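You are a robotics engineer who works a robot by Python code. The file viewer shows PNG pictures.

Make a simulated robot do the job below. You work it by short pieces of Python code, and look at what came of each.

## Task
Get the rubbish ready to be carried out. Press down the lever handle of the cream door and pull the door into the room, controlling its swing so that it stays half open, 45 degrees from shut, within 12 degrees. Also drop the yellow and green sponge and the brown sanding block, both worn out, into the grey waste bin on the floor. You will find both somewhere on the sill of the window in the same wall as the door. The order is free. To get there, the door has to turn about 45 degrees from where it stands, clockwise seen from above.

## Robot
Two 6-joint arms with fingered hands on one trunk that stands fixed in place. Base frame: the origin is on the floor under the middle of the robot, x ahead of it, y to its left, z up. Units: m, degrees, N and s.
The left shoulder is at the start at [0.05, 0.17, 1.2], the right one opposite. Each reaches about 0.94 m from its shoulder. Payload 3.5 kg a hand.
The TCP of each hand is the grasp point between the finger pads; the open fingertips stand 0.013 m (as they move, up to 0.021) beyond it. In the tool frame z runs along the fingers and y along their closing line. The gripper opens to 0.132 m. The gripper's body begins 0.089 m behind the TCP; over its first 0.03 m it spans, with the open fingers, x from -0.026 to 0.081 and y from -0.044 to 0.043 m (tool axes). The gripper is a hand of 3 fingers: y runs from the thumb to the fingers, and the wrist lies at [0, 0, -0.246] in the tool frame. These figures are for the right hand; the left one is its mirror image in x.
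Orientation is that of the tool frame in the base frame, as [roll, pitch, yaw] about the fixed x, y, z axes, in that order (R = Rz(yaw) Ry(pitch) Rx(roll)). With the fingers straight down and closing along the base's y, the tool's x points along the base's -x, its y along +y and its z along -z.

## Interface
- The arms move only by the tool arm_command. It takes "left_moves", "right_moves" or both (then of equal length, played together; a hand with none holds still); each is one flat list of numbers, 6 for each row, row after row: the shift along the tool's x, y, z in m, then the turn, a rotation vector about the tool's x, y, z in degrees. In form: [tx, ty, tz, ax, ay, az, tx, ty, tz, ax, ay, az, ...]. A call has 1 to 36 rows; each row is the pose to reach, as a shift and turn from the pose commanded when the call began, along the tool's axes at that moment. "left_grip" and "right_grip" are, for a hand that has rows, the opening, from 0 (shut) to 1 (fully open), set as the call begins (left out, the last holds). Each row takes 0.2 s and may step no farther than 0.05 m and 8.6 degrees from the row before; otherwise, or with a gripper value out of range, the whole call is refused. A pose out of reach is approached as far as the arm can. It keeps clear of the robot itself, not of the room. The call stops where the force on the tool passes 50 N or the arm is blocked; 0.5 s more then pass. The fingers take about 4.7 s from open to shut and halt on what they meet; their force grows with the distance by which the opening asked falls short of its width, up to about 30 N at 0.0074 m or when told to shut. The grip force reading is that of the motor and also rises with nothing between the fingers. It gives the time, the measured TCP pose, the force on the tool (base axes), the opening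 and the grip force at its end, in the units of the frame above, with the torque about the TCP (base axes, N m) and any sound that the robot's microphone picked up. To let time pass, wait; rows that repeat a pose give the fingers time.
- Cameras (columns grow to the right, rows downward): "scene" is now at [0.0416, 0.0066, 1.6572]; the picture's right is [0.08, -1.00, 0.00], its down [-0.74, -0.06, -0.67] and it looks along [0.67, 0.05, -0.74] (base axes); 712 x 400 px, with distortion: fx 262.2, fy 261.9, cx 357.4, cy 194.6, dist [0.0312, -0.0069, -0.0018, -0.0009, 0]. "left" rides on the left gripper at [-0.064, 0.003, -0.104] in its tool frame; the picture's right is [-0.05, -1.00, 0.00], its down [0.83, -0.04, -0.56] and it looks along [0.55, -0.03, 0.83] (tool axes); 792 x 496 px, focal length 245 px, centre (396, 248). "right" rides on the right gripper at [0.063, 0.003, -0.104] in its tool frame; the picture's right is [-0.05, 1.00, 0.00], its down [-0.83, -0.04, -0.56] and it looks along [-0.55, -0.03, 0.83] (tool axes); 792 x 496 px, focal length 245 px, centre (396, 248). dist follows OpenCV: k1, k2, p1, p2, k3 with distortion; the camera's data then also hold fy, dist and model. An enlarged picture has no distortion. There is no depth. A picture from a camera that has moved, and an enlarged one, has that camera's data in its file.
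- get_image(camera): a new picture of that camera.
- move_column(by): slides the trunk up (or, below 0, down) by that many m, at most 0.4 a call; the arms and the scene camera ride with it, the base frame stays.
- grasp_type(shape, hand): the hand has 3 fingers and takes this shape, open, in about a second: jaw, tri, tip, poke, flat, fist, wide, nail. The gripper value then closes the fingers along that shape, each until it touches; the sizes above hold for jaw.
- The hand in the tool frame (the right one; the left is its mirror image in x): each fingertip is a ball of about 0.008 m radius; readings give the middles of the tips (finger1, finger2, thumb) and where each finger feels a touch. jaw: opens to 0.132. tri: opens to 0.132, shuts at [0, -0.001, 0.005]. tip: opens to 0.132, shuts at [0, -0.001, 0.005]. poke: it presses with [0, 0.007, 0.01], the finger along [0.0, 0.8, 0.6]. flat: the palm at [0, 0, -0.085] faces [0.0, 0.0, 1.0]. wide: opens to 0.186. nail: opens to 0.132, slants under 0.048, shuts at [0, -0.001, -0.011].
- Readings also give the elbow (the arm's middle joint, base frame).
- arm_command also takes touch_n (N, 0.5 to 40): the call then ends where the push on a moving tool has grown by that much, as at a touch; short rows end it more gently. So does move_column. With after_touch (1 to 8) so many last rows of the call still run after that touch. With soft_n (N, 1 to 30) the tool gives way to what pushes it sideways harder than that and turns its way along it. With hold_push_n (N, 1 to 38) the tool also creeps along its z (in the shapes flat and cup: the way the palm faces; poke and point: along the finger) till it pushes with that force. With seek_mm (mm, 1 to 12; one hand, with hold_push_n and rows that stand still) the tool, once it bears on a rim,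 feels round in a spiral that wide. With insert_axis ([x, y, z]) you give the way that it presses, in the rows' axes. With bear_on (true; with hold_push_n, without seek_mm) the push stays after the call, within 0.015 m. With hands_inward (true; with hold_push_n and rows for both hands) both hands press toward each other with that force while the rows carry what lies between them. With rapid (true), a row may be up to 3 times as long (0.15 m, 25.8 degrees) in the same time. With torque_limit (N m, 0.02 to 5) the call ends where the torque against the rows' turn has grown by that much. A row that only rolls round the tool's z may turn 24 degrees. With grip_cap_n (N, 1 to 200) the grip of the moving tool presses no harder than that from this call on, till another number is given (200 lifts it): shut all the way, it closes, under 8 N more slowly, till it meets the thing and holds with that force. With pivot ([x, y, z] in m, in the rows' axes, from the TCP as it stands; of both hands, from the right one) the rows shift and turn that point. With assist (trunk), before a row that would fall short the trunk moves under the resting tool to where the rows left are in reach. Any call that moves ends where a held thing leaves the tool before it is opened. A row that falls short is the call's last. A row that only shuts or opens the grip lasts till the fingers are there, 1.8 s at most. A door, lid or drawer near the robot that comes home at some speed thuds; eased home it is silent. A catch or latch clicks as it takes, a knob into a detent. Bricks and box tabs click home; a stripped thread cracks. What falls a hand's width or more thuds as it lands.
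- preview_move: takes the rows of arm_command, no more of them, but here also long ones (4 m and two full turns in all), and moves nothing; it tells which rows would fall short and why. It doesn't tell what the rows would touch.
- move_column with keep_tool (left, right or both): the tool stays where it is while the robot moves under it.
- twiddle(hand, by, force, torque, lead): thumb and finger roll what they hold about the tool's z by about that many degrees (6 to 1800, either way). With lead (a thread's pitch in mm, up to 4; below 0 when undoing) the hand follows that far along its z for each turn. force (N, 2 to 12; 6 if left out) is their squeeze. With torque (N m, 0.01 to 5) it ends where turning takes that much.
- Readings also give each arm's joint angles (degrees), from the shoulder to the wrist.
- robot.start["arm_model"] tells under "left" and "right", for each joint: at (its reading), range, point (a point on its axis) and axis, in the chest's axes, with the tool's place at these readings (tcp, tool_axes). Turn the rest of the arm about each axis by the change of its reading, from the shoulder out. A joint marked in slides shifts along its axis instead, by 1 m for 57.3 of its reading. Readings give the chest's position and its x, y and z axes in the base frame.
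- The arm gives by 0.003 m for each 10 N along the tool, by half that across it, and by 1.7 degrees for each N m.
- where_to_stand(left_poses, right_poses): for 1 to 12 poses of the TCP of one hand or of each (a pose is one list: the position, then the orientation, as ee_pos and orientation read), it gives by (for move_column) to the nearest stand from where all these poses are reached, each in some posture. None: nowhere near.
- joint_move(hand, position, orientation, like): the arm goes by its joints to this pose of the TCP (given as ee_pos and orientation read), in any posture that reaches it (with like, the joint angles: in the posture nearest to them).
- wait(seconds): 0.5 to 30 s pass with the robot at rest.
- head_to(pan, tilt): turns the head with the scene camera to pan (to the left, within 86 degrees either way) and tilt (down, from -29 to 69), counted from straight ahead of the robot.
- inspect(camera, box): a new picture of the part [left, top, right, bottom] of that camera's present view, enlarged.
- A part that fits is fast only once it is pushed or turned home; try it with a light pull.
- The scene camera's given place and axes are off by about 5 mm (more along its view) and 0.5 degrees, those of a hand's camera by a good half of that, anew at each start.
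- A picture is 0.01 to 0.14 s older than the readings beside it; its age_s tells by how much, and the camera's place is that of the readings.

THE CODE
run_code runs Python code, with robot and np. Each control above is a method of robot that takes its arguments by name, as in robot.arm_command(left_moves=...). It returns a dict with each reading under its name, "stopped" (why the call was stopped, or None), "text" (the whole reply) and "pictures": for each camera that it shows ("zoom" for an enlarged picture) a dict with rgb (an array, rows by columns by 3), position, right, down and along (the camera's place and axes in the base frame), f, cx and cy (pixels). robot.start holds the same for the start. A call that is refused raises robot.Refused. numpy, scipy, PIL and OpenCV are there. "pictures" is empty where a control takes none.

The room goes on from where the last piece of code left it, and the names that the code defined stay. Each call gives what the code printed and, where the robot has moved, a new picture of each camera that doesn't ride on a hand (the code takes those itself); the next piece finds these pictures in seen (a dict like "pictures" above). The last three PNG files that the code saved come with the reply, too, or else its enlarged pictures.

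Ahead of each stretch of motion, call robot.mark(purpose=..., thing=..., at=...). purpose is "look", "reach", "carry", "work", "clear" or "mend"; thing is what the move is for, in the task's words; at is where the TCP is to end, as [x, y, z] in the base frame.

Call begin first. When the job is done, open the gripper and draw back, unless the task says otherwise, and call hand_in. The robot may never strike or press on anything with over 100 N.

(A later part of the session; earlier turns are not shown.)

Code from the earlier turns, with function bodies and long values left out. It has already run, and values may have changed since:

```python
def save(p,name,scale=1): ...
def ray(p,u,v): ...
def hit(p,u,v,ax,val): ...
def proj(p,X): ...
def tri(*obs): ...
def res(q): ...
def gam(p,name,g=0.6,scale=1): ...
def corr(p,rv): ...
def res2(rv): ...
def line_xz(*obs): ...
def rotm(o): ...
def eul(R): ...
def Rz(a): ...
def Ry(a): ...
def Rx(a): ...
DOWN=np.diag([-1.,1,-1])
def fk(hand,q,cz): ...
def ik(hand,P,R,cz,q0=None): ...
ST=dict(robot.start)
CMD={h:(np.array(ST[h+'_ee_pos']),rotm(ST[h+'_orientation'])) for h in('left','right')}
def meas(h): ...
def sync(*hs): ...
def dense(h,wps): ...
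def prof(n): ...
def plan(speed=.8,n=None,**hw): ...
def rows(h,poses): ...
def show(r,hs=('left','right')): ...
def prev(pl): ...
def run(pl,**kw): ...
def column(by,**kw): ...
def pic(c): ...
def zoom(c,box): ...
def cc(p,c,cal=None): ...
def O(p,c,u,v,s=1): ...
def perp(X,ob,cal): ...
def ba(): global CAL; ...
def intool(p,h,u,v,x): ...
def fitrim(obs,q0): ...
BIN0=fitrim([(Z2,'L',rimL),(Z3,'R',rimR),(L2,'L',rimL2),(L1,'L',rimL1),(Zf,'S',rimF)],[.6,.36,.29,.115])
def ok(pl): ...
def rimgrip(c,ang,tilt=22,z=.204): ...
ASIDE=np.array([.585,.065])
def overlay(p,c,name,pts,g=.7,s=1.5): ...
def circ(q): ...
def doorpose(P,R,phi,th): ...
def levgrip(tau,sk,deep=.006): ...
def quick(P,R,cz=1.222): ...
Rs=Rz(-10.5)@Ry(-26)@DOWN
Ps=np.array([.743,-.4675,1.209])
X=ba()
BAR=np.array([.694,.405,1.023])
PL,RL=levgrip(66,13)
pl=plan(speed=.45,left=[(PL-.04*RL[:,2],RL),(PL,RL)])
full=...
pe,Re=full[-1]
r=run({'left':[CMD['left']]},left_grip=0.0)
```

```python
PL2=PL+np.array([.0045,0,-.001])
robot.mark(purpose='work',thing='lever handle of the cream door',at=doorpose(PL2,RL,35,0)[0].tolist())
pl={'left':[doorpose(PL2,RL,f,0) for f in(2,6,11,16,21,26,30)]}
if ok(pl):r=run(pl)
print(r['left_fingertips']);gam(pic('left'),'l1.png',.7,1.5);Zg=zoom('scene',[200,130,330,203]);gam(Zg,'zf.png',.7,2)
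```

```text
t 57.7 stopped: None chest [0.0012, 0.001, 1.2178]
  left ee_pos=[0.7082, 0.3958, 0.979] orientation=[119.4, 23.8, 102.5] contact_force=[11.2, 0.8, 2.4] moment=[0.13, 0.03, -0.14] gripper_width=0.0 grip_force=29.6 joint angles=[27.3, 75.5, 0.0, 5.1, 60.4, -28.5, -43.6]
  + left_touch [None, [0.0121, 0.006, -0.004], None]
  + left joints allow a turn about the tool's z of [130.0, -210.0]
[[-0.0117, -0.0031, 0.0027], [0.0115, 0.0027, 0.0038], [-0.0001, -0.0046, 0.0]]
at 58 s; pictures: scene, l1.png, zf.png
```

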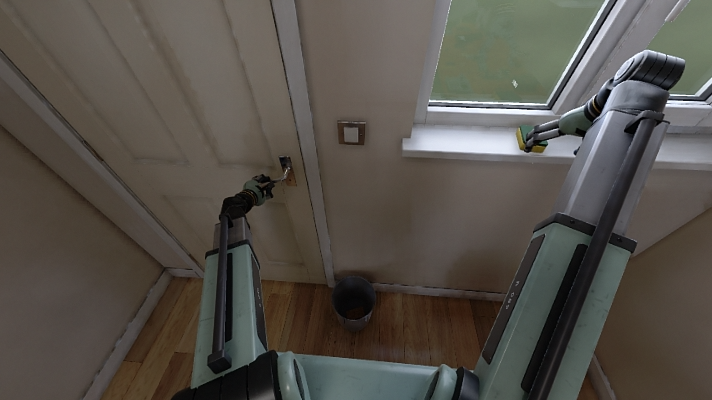

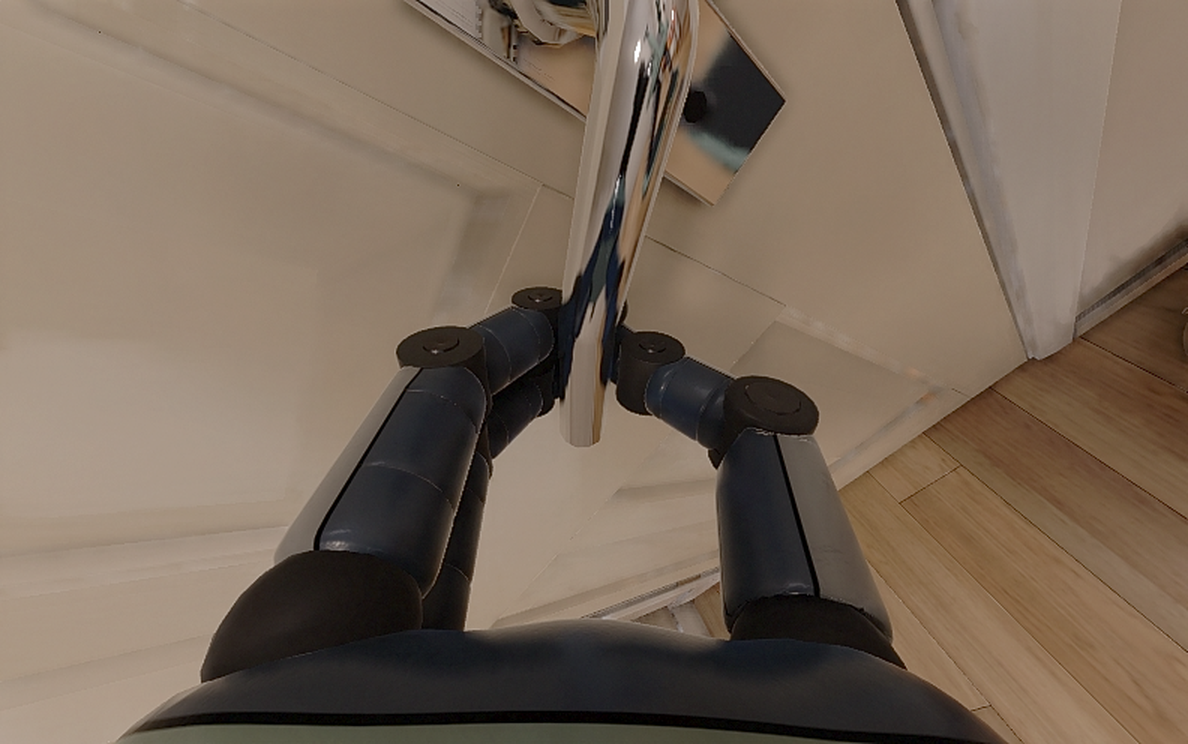

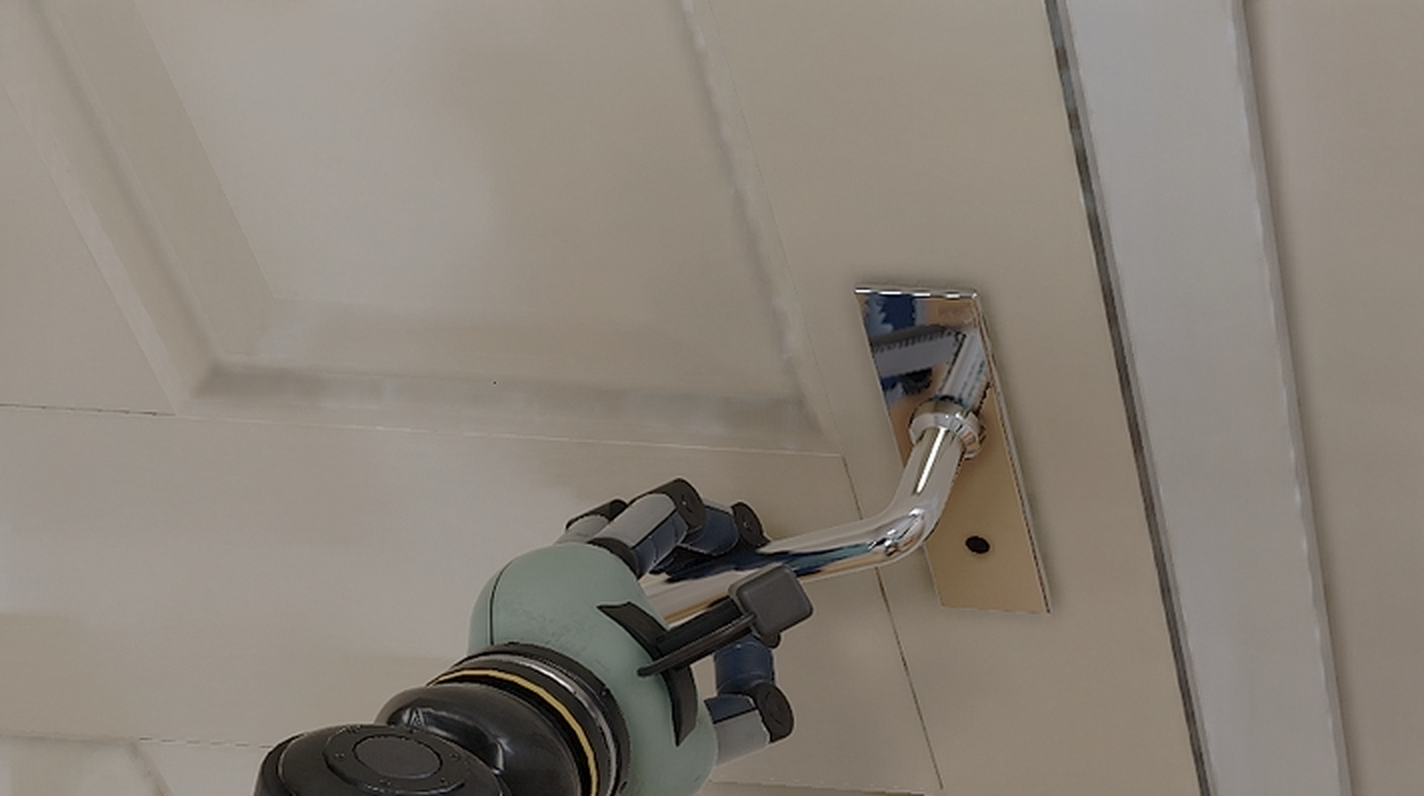

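```python
PL2=PL+np.array([.006,0,-.001])
pl={'left':[doorpose(PL2,RL,f,0) for f in(33,36,39,42,44)]}
if ok(pl):r=run(pl,touch_n=10)
print(r['left_fingertips']);gam(pic('left'),'l1.png',.7,1.5);Zg=zoom('scene',[200,130,330,203]);gam(Zg,'zf.png',.7,2)
```

```text
t 59.1 stopped: stopped in row 5 (left hand): the held thing left the tool; the commanded pose is now the measured one chest [-0.0003, -0.0001, 1.2185]
  left ee_pos=[0.7058, 0.3847, 0.9645] orientation=[123.0, 36.4, 104.3] contact_force=[0.0, 1.7, 2.4] moment=[0.05, 0.08, -0.06] gripper_width=0.0 grip_force=18.4 joint angles=[28.8, 73.7, 0.0, 5.6, 67.4, -34.4, -39.5]
  + left_touch [None, [0.0143, 0.0237, -0.0514], None]
  + left joints allow a turn about the tool's z of [130.0, -210.0]
  + stopped in row 5 (left hand) the held thing left the tool; the commanded pose is now the measured one
[[-0.0122, -0.004, 0.0021], [0.0119, -0.0024, 0.0029], [-0.0008, -0.003, 0.0002]]
at 59 s; pictures: scene, l1.png, zf.png
```

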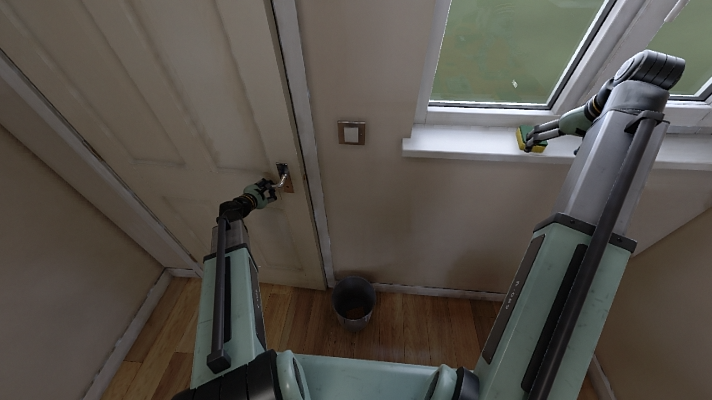

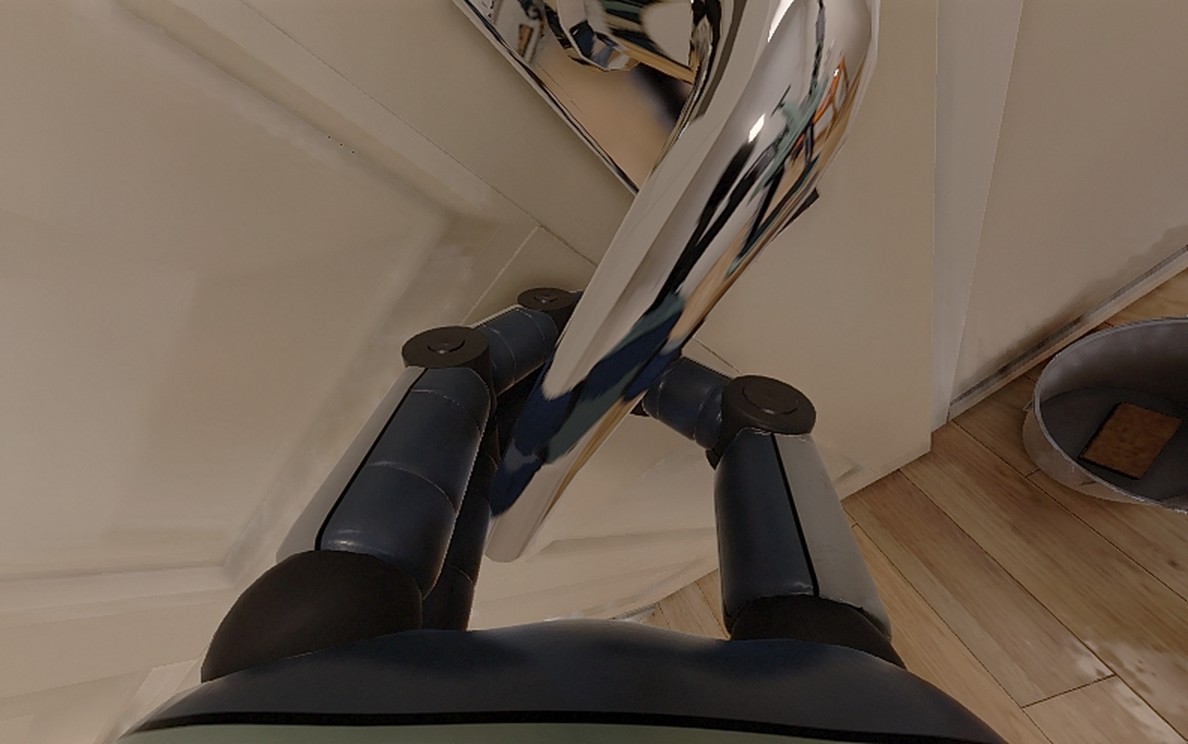

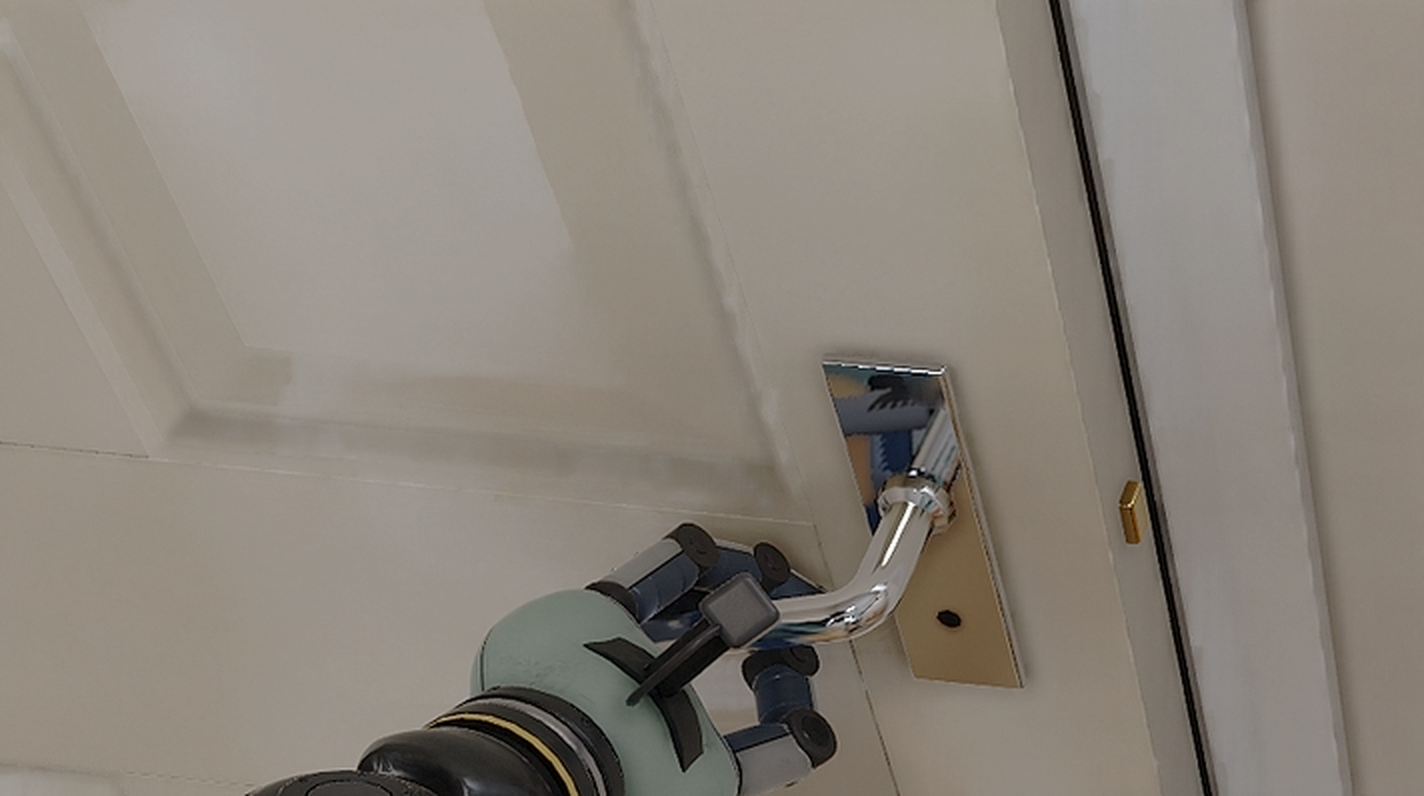

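```python
print(CMD['left'][0],doorpose(PL2,RL,42.6,0)[0],eul(doorpose(PL2,RL,42.6,0)[1]))
N=34
v=np.minimum(np.minimum((np.arange(N)+1)/6,1),(N-np.arange(N))/12);TH=43.5*np.cumsum(v)/v.sum()
PH=np.interp(np.arange(N),[-1,6,15,31,33],[42.6,30,30,0,0])
SH=np.interp(np.arange(N),[0,10],[0,-.004])
pl={'left':[doorpose(PL2+[0,s,0],RL,f,t) for f,t,s in zip(PH,TH,SH)]}
print(np.array([quick(p,R,1.218) for p,R in pl['left']])[:,:2].T)
if ok(pl):
    robot.mark(purpose='work',thing='cream door',at=pl['left'][-1][0].tolist())
    r=run(pl)
    print(r['left_fingertips']);L6=pic('left');gam(L6,'l1.png',.7,1.5);S6=pic('scene');gam(S6,'s1.png',.7,2)
```

```text
[0.7058 0.3847 0.9645] [0.7053 0.3825 0.9632] [123.4346  36.3117 104.7752]
[[  0.5143   0.5086   0.501    0.4917   0.481    0.4693   0.4586   0.451
    0.4447   0.4398   0.4364   0.4347   0.4346   0.436    0.4389   0.4433
    0.4463   0.4505   0.4561   0.4629   0.471    0.4802   0.4905   0.5007
    0.5103   0.5194   0.5275   0.5346   0.5406   0.5454   0.5488   0.5508
    0.5539   0.5554]
 [ 33.815   33.9633  34.6011  35.7617  37.4953  39.8682  42.3723  45.9237
   49.6003  53.3813  57.2439  61.1758  65.1326  69.0874  73.0141  76.8884
   79.9297  82.9346  85.8889  88.7804  91.599   94.3369  96.9887  99.2975
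  101.2903 102.9926 104.4268 105.6125 106.5661 107.3006 107.8261 108.1498
  108.5795 108.793 ]]
t 66.6 stopped: None chest [-0.0005, 0.0011, 1.2182]
  left ee_pos=[0.2786, 0.6059, 1.0181] orientation=[113.4, -5.2, 58.7] contact_force=[-1.8, -0.1, -2.6] moment=[-0.09, -0.09, 0.0] gripper_width=0.003 grip_force=29.8 joint angles=[86.7, 79.4, 0.0, 7.7, 60.8, -108.8, -116.7]
  + left_touch [None, None, [0.0007, -0.0081, -0.0044]]
  + left joints allow a turn about the tool's z of [50.0, -280.0]
  + heard thud
[[-0.0122, -0.0045, 0.001], [0.0125, -0.0039, 0.0008], [0.0, -0.0075, -0.0003]]
at 67 s; pictures: scene, l1.png, s1.png
```

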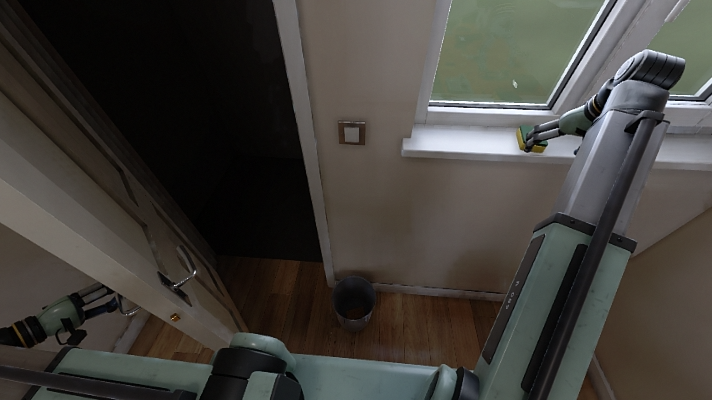

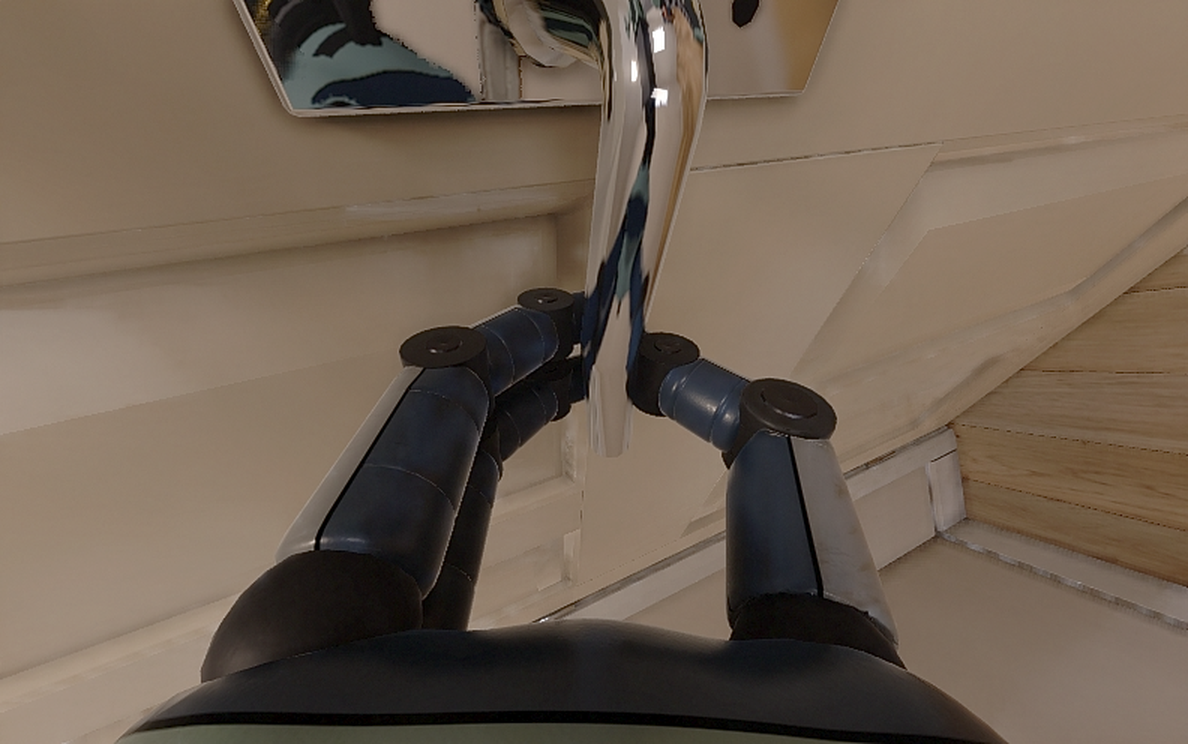

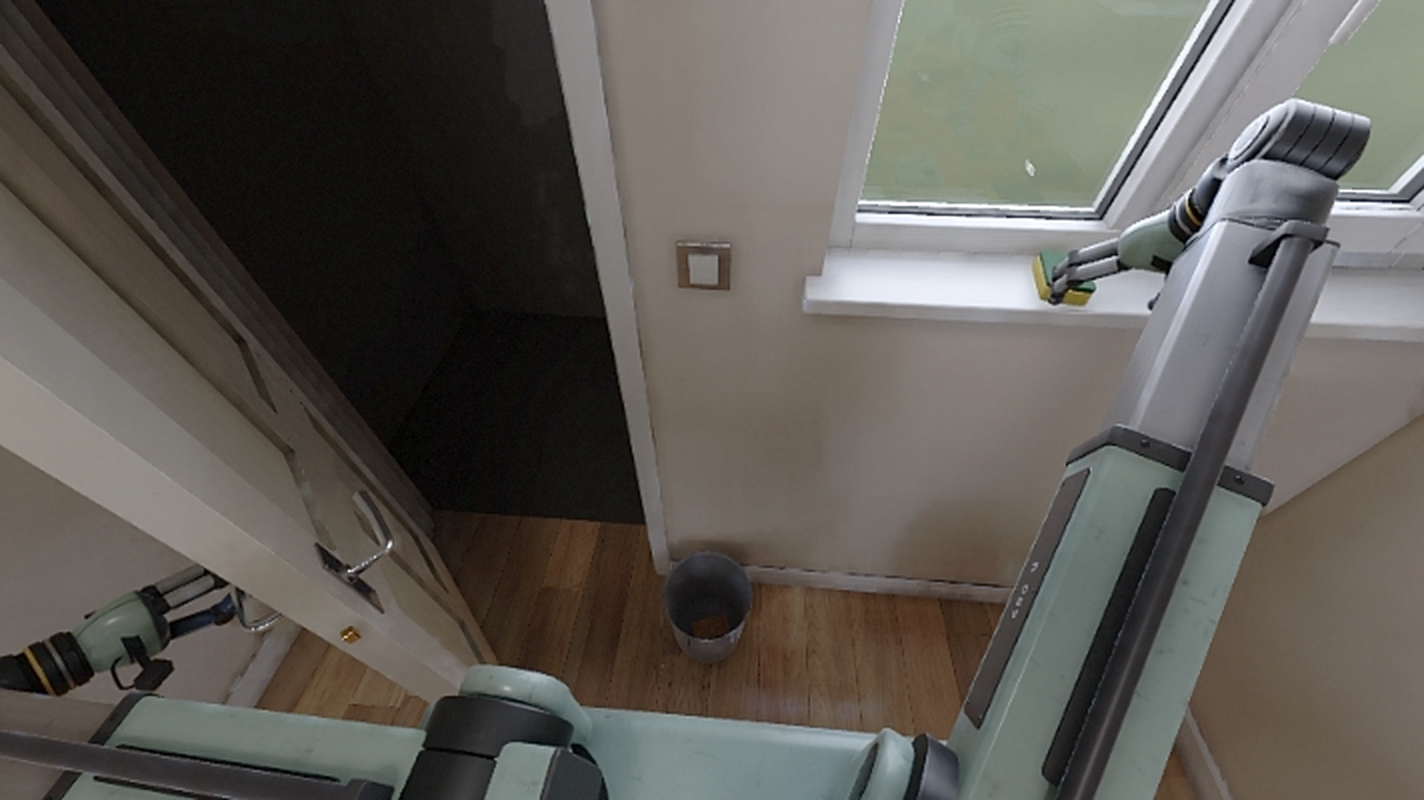

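```python
pe,Re=CMD['left']
Pc=pe-.09*Re[:,2]+[-.015,0,0];Rc=Rz(28)@Re
robot.mark(purpose='clear',thing='lever handle of the cream door',at=Pc.tolist())
r=run({'left':[CMD['left']]},left_grip=.38)
pl=plan(speed=.6,left=[(pe-.035*Re[:,2],Re),(Pc,Rc)])
if r['left_gripper_width']>.04 and ok(pl):r=run(pl)
L7=pic('left');gam(L7,'l1.png',.7,1.5);Zh=zoom('scene',[90,220,290,333]);gam(Zh,'s1.png',.7,2)
```

```text
t 68.1 stopped: None chest [-0.0009, -0.0004, 1.2181]
  left ee_pos=[0.2788, 0.6048, 1.0193] orientation=[113.6, -5.3, 58.4] contact_force=[-0.1, 0.7, -0.2] moment=[0.01, 0.02, -0.01] gripper_width=0.0492 grip_force=0.0 joint angles=[86.7, 79.7, 0.0, 7.7, 60.7, -108.8, -116.5]
  + left_mean force [-0.51, 0.02, -2.5]
  + right_mean force [-0.01, -0.04, 0.04]
  + left joints allow a turn about the tool's z of [50.0, -280.0]
t 70.3 stopped: None chest [-0.001, -0.0005, 1.2181]
  left ee_pos=[0.1907, 0.6457, 1.0559] orientation=[113.5, -5.2, 86.3] contact_force=[-0.3, 0.2, -0.4] moment=[0.03, -0.01, -0.01] gripper_width=0.0498 grip_force=0.2 joint angles=[100.0, 82.6, 0.0, 4.1, 65.1, -97.4, -107.1]
  + left joints allow a turn about the tool's z of [60.0, -280.0]
at 70 s; pictures: scene, l1.png, s1.png
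```

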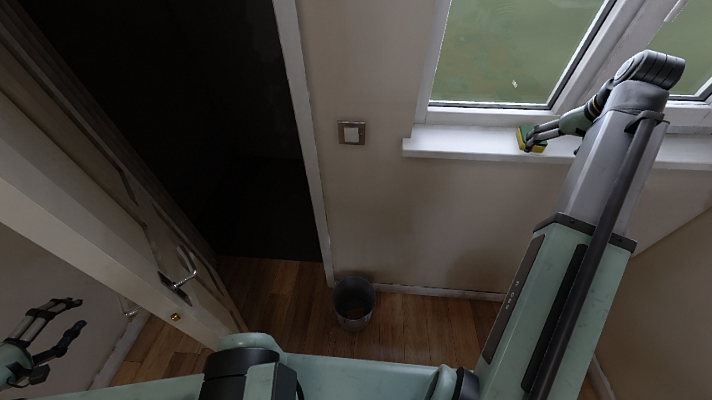

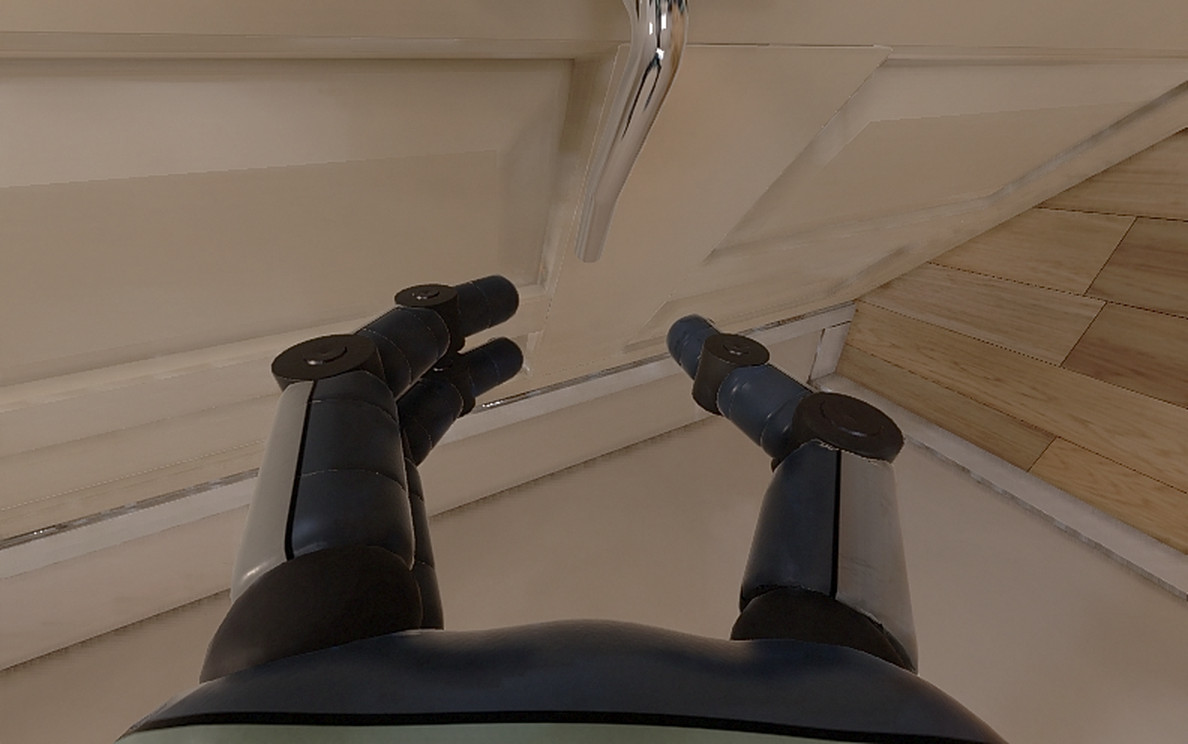

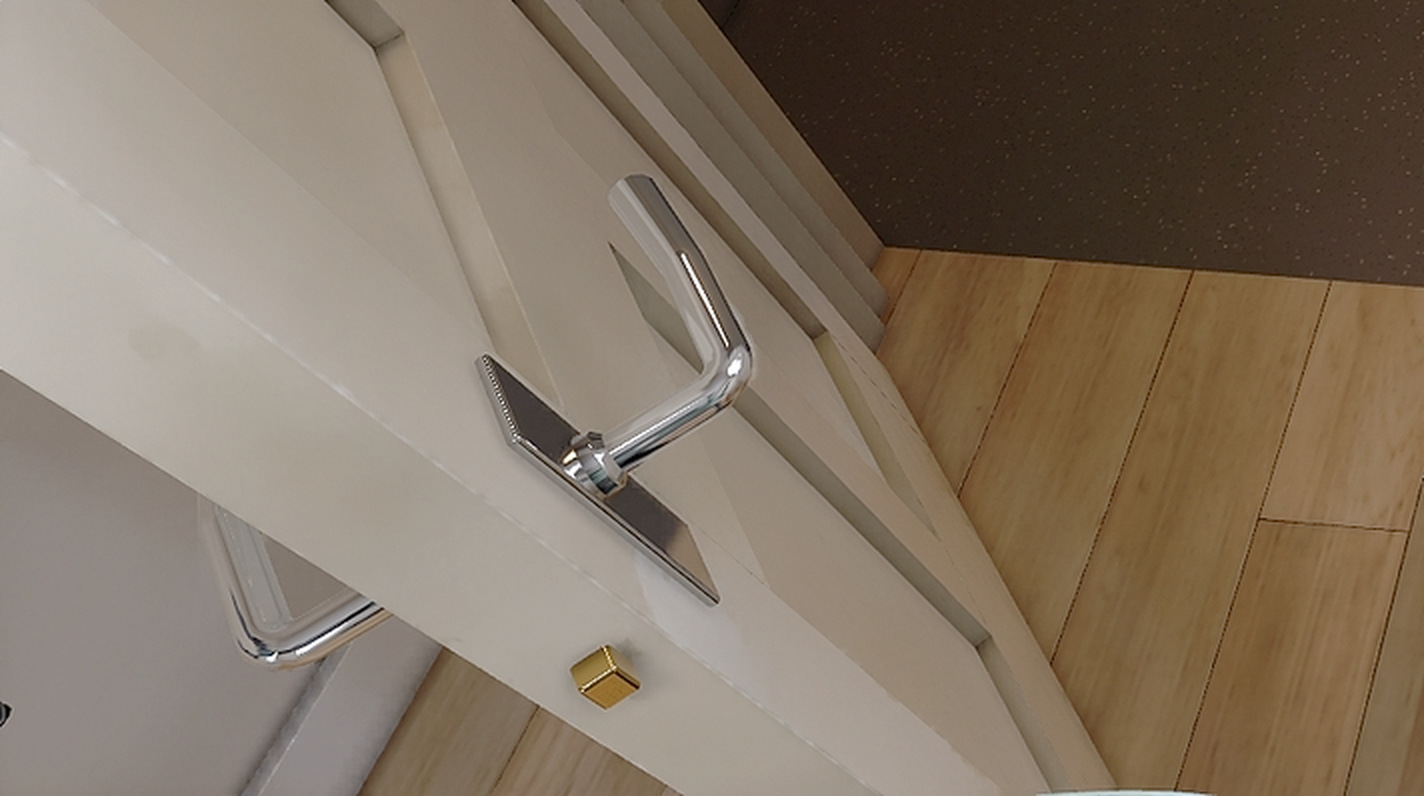

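```python
zh=cc(Zh,'S');a=hit(zh,877/2,357/2,2,.008);b2=hit(zh,1113/2,785/2,2,.008);print('door angle',a,b2,np.degrees(np.arctan2(a[0]-b2[0],a[1]-b2[1])))
sync('right')
robot.mark(purpose='reach',thing='yellow and green sponge',at=Ps.tolist())
pl=plan(speed=.6,right=[(Ps-.04*Rs[:,2]+[-.008,.0015,0],Rs),(Ps,Rs)])
if ok(pl):
    r=run(pl)
    gam(pic('right'),'r1.png',.7,1.5);gam(zoom('scene',[470,90,600,163]),'za.png',.8,1.5)
```

```text
door angle [0.7926 1.0237 0.008 ] [0.44   0.6616 0.008 ] 44.231773945229676
t 72.9 stopped: None chest [-0.0009, -0.0005, 1.2181]
  right ee_pos=[0.745, -0.4664, 1.2079] orientation=[180.0, 25.9, 169.4] contact_force=[0.5, 0.9, 0.4] moment=[0.02, 0.01, 0.03] gripper_width=0.0926 grip_force=0.0 joint angles=[25.2, 108.0, 0.0, 15.1, 6.5, -82.9, -104.0]
  + right joints allow a turn about the tool's z of [270.0, -60.0]
at 73 s; pictures: scene, r1.png, za.png
```

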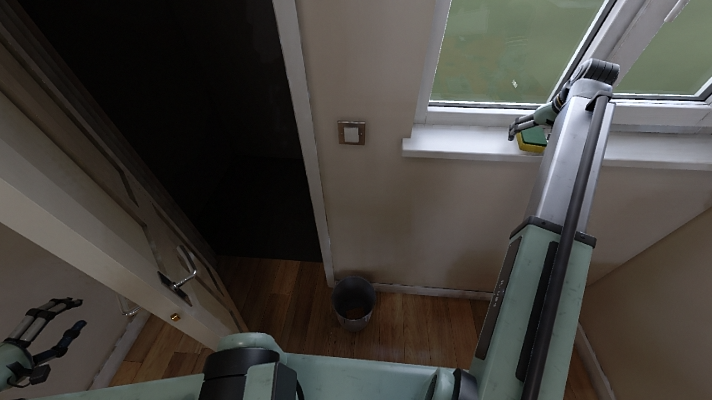

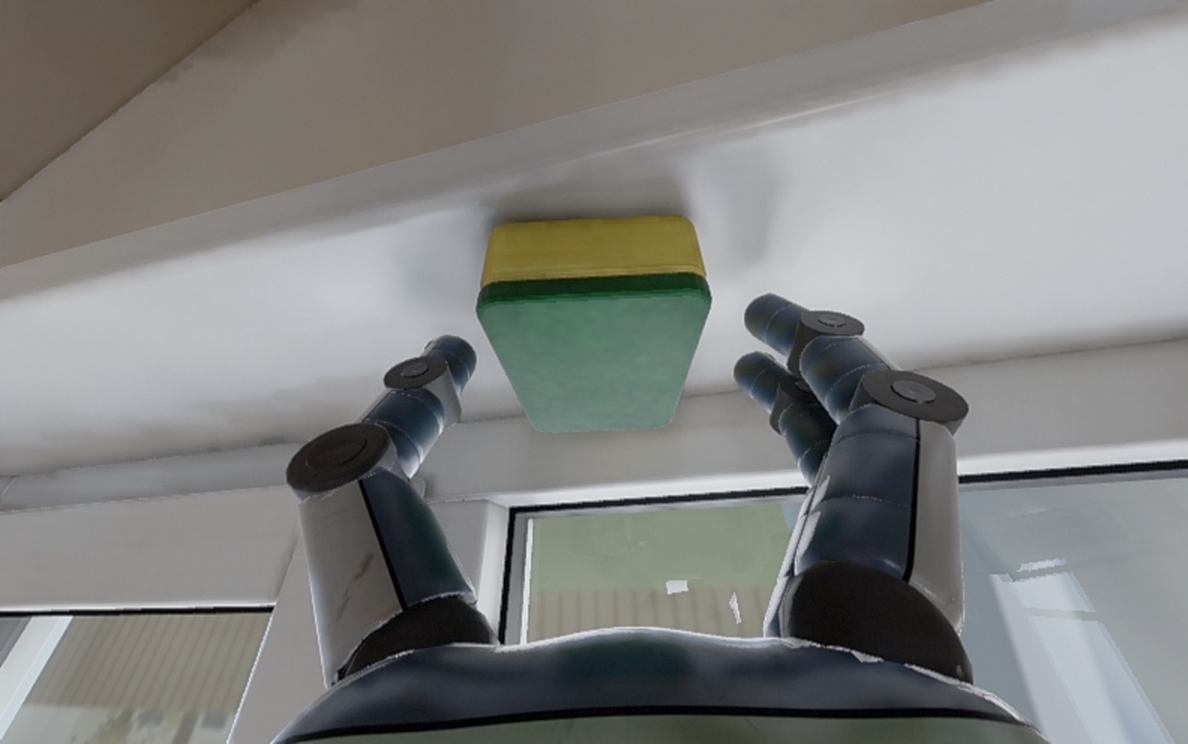

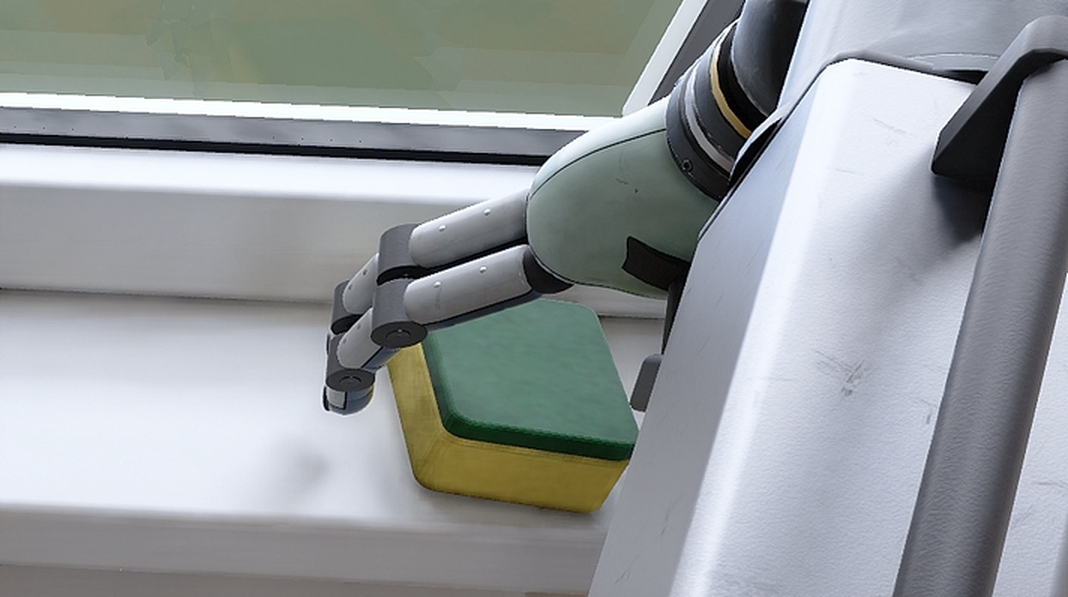

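```python
r=run({'right':[(Ps+[0,-.002,0],Rs)]},right_grip=0.0,grip_cap_n=8)
Rd2=Rz(-18)@DOWN;Pd2=np.array([.59,.064,.20])
pl=plan(speed=.85,right=[([.727,-.464,1.245],Rs),([.59,-.41,1.235],Rs),([.555,-.25,1.10],Rz(-14)@Ry(-14)@DOWN),(Pd2+[0,0,.568],Rd2)])
print(np.array([p for p,_ in pl['right']])[:10])
if .045<r['right_gripper_width']<.07 and r['right_grip_force']>5 and ok(pl):
    robot.mark(purpose='carry',thing='yellow and green sponge',at=Pd2.tolist())
    r=run(pl)
R8=pic('right');overlay(R8,'R','r1.png',circ(np.r_[ASIDE,BIN0[2:]]))
```

```text
t 73.7 stopped: None chest [-0.0009, -0.0005, 1.2181]
  right ee_pos=[0.7444, -0.4702, 1.2082] orientation=[180.0, 25.9, 169.4] contact_force=[-0.3, -0.1, -1.0] moment=[0.01, -0.02, 0.0] gripper_width=0.0805 grip_force=0.0 joint angles=[25.4, 107.9, 0.0, 15.2, 6.6, -82.9, -104.2]
  + right joints allow a turn about the tool's z of [270.0, -60.0]
[[ 0.7393 -0.4683  1.2227]
 [ 0.7235 -0.4628  1.245 ]
 [ 0.6843 -0.4515  1.2437]
 [ 0.6453 -0.4395  1.2416]
 [ 0.6077 -0.4241  1.2383]
 [ 0.5825 -0.3954  1.2287]
 [ 0.5714 -0.3635  1.2059]
 [ 0.5641 -0.3333  1.1795]
 [ 0.5591 -0.3039  1.1517]
 [ 0.556  -0.2746  1.1234]]
at 74 s; pictures: scene, r1.png
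```

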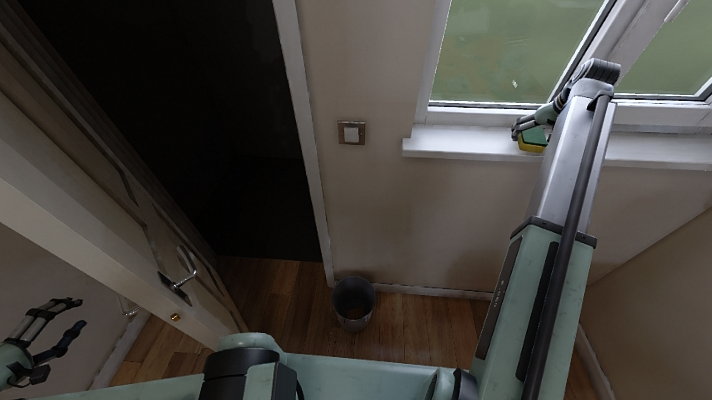

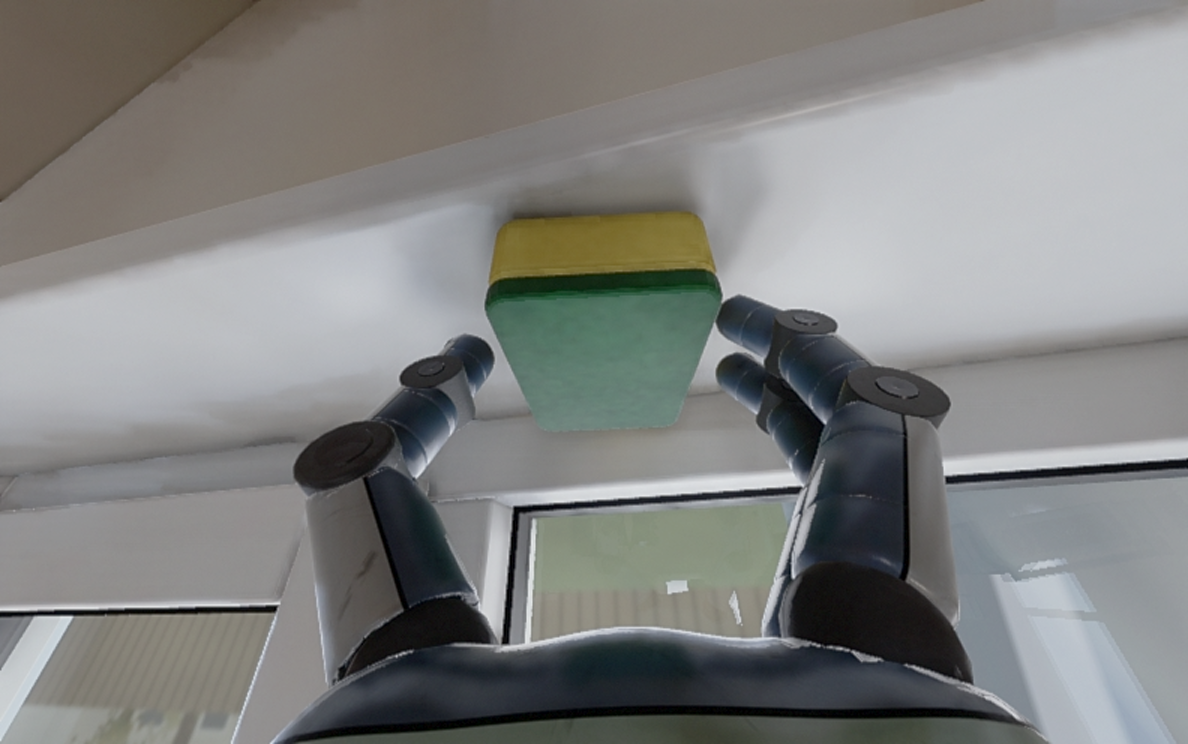

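```python
r=run({'right':[CMD['right']]},right_grip=0.0)
if .045<r['right_gripper_width']<.07 and r['right_grip_force']>5 and ok(pl):
    robot.mark(purpose='carry',thing='yellow and green sponge',at=Pd2.tolist())
    r=run(pl)
R8=pic('right');overlay(R8,'R','r1.png',circ(np.r_[ASIDE,BIN0[2:]]))
```

```text
t 75.3 stopped: None chest [-0.0009, -0.0005, 1.2181]
  right ee_pos=[0.7444, -0.4701, 1.2085] orientation=[179.9, 26.1, 169.3] contact_force=[-0.8, 0.2, 0.3] moment=[-0.01, -0.02, 0.05] gripper_width=0.0498 grip_force=0.1 joint angles=[25.4, 108.0, 0.0, 15.2, 6.6, -82.9, -104.2]
  + left_mean force [0.42, -0.16, -0.25]
  + right_mean force [0.07, -0.16, 0.53]
  + right joints allow a turn about the tool's z of [270.0, -60.0]
at 75 s; pictures: scene, r1.png
```

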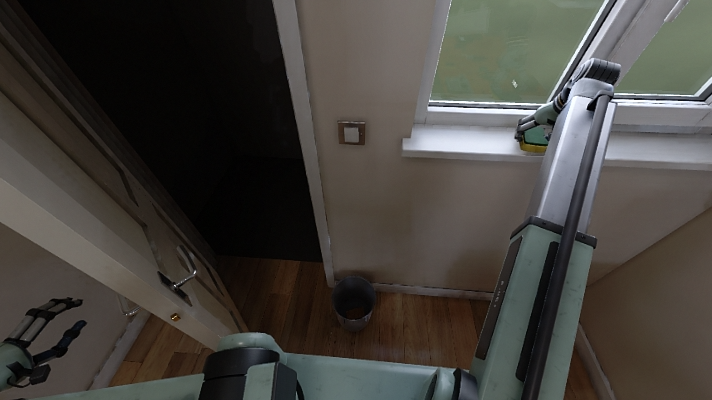

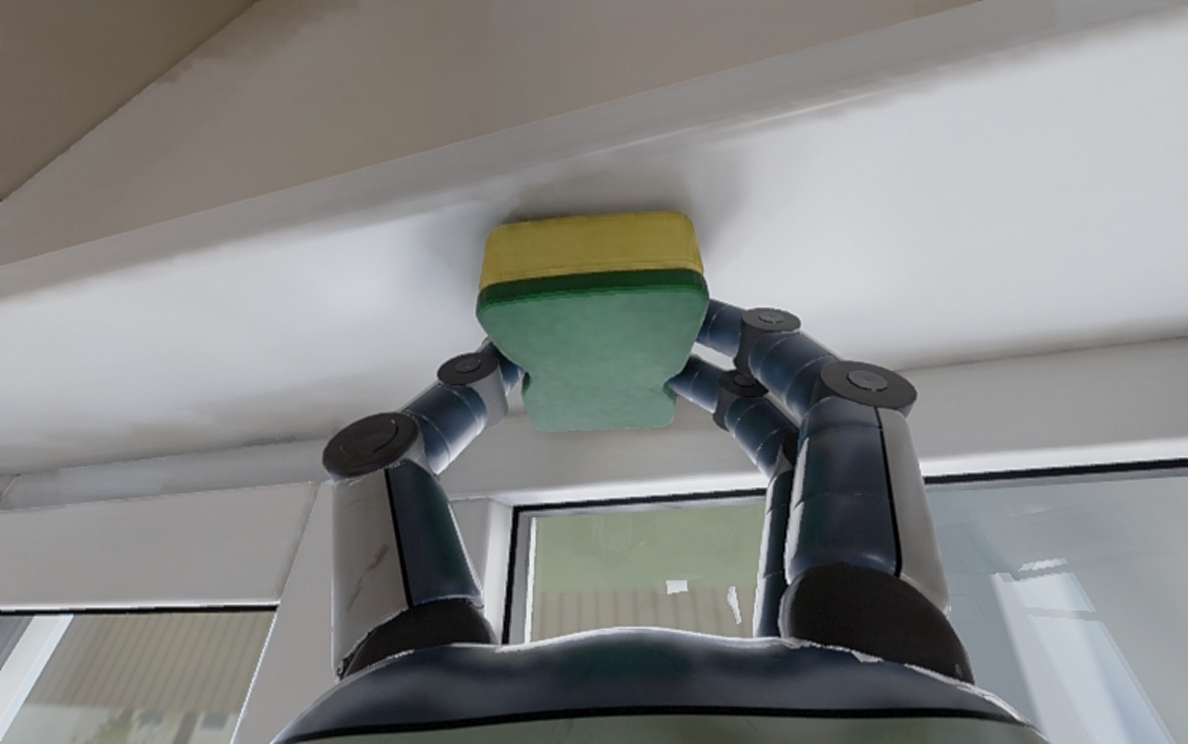

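```python
g=robot.get_image(camera='right');print(g['text']);gam(g['pictures']['right'],'r1.png',.7,1.5)
```

```text
taken
at 75 s; pictures: r1.png
```

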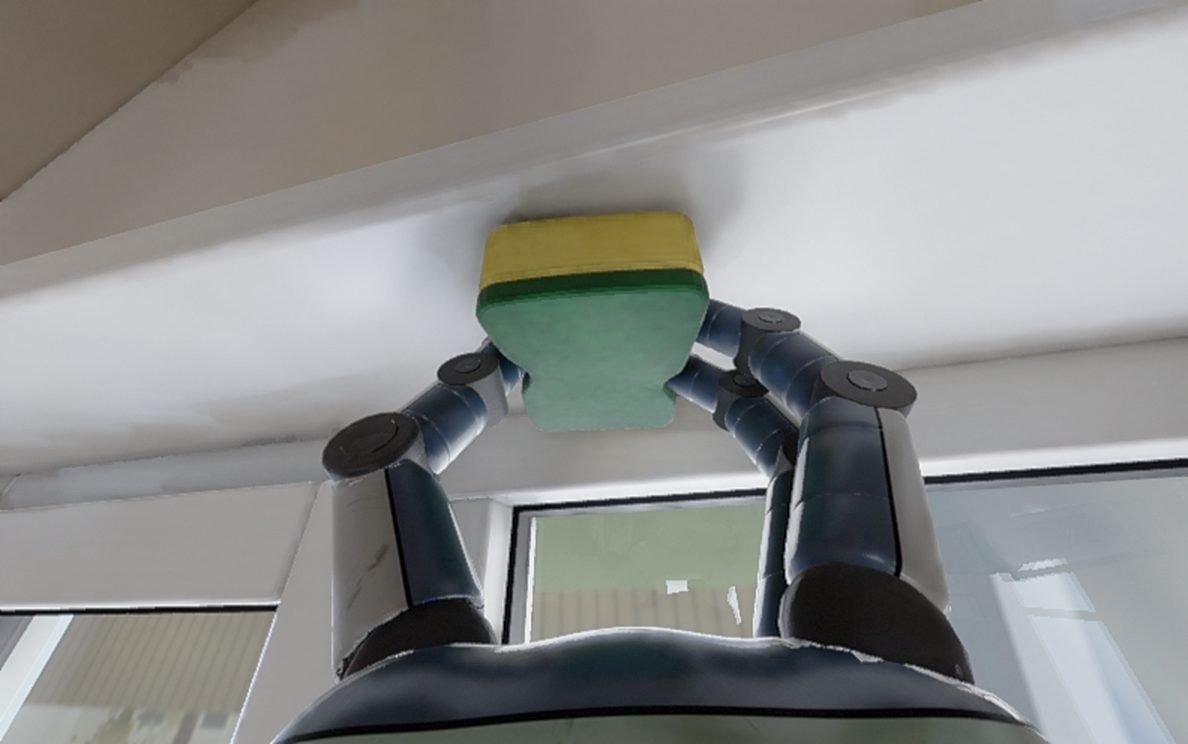

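```python
r=robot.wait(seconds=.8);ST.update(r);show(r,['right']);print(r['right_fingertips']);gam(pic('right'),'r1.png',.7,1.5)
```

```text
t 76.1 stopped: None chest [-0.0009, -0.0004, 1.2181]
  right ee_pos=[0.7444, -0.4699, 1.2086] orientation=[179.9, 25.9, 169.4] contact_force=[0.0, 0.6, 0.0] moment=[-0.01, 0.0, -0.02] gripper_width=0.0513 grip_force=0.0 joint angles=[25.4, 108.0, 0.0, 15.2, 6.6, -82.9, -104.1]
  + left_mean force [0.09, 0.02, 0.12]
  + right_mean force [0.3, 0.06, 1.01]
[[0.0123, 0.0347, 0.0056], [-0.0123, 0.025, 0.0065], [0.0004, -0.0387, 0.0043]]
at 76 s; pictures: scene, r1.png
```

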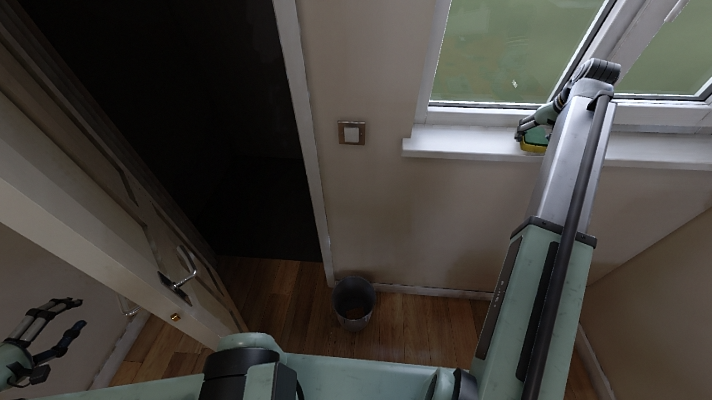

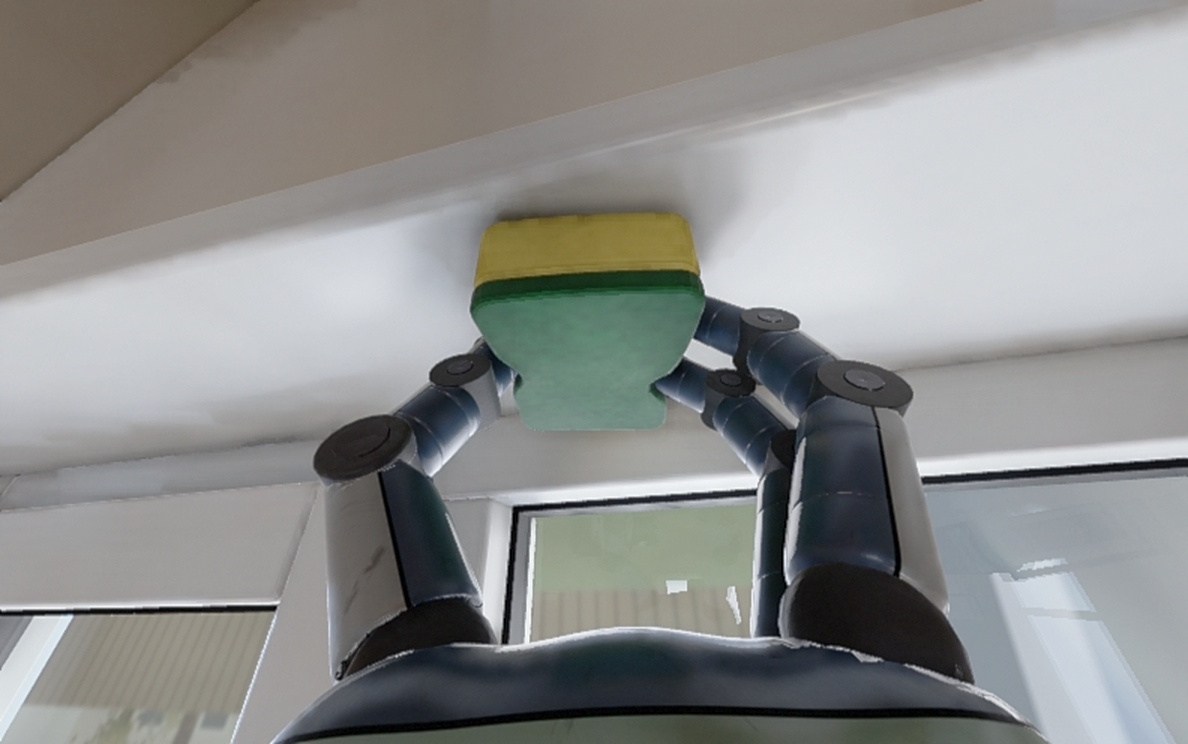

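```python
robot.mark(purpose='carry',thing='yellow and green sponge',at=Pd2.tolist())
pl=plan(speed=.3,right=[([.735,-.467,1.246],Rs)])
if ok(pl):r=run(pl,right_grip=.33)
print(r['right_fingertips']);gam(pic('right'),'r1.png',.7,1.5);gam(zoom('scene',[470,80,600,153]),'za.png',.8,1.5)
```

```text
t 77.5 stopped: None chest [-0.0009, -0.0005, 1.2181]
  right ee_pos=[0.7362, -0.4681, 1.246] orientation=[179.9, 25.9, 169.4] contact_force=[-0.2, 0.1, 1.1] moment=[-0.01, 0.0, -0.01] gripper_width=0.0428 grip_force=1.0 joint angles=[25.7, 111.3, 0.0, 15.5, 6.6, -86.2, -104.0]
  + right joints allow a turn about the tool's z of [270.0, -60.0]
[[0.0128, 0.0287, 0.0059], [-0.0121, 0.0208, 0.0067], [-0.0001, -0.0361, 0.0034]]
at 78 s; pictures: scene, r1.png, za.png
```

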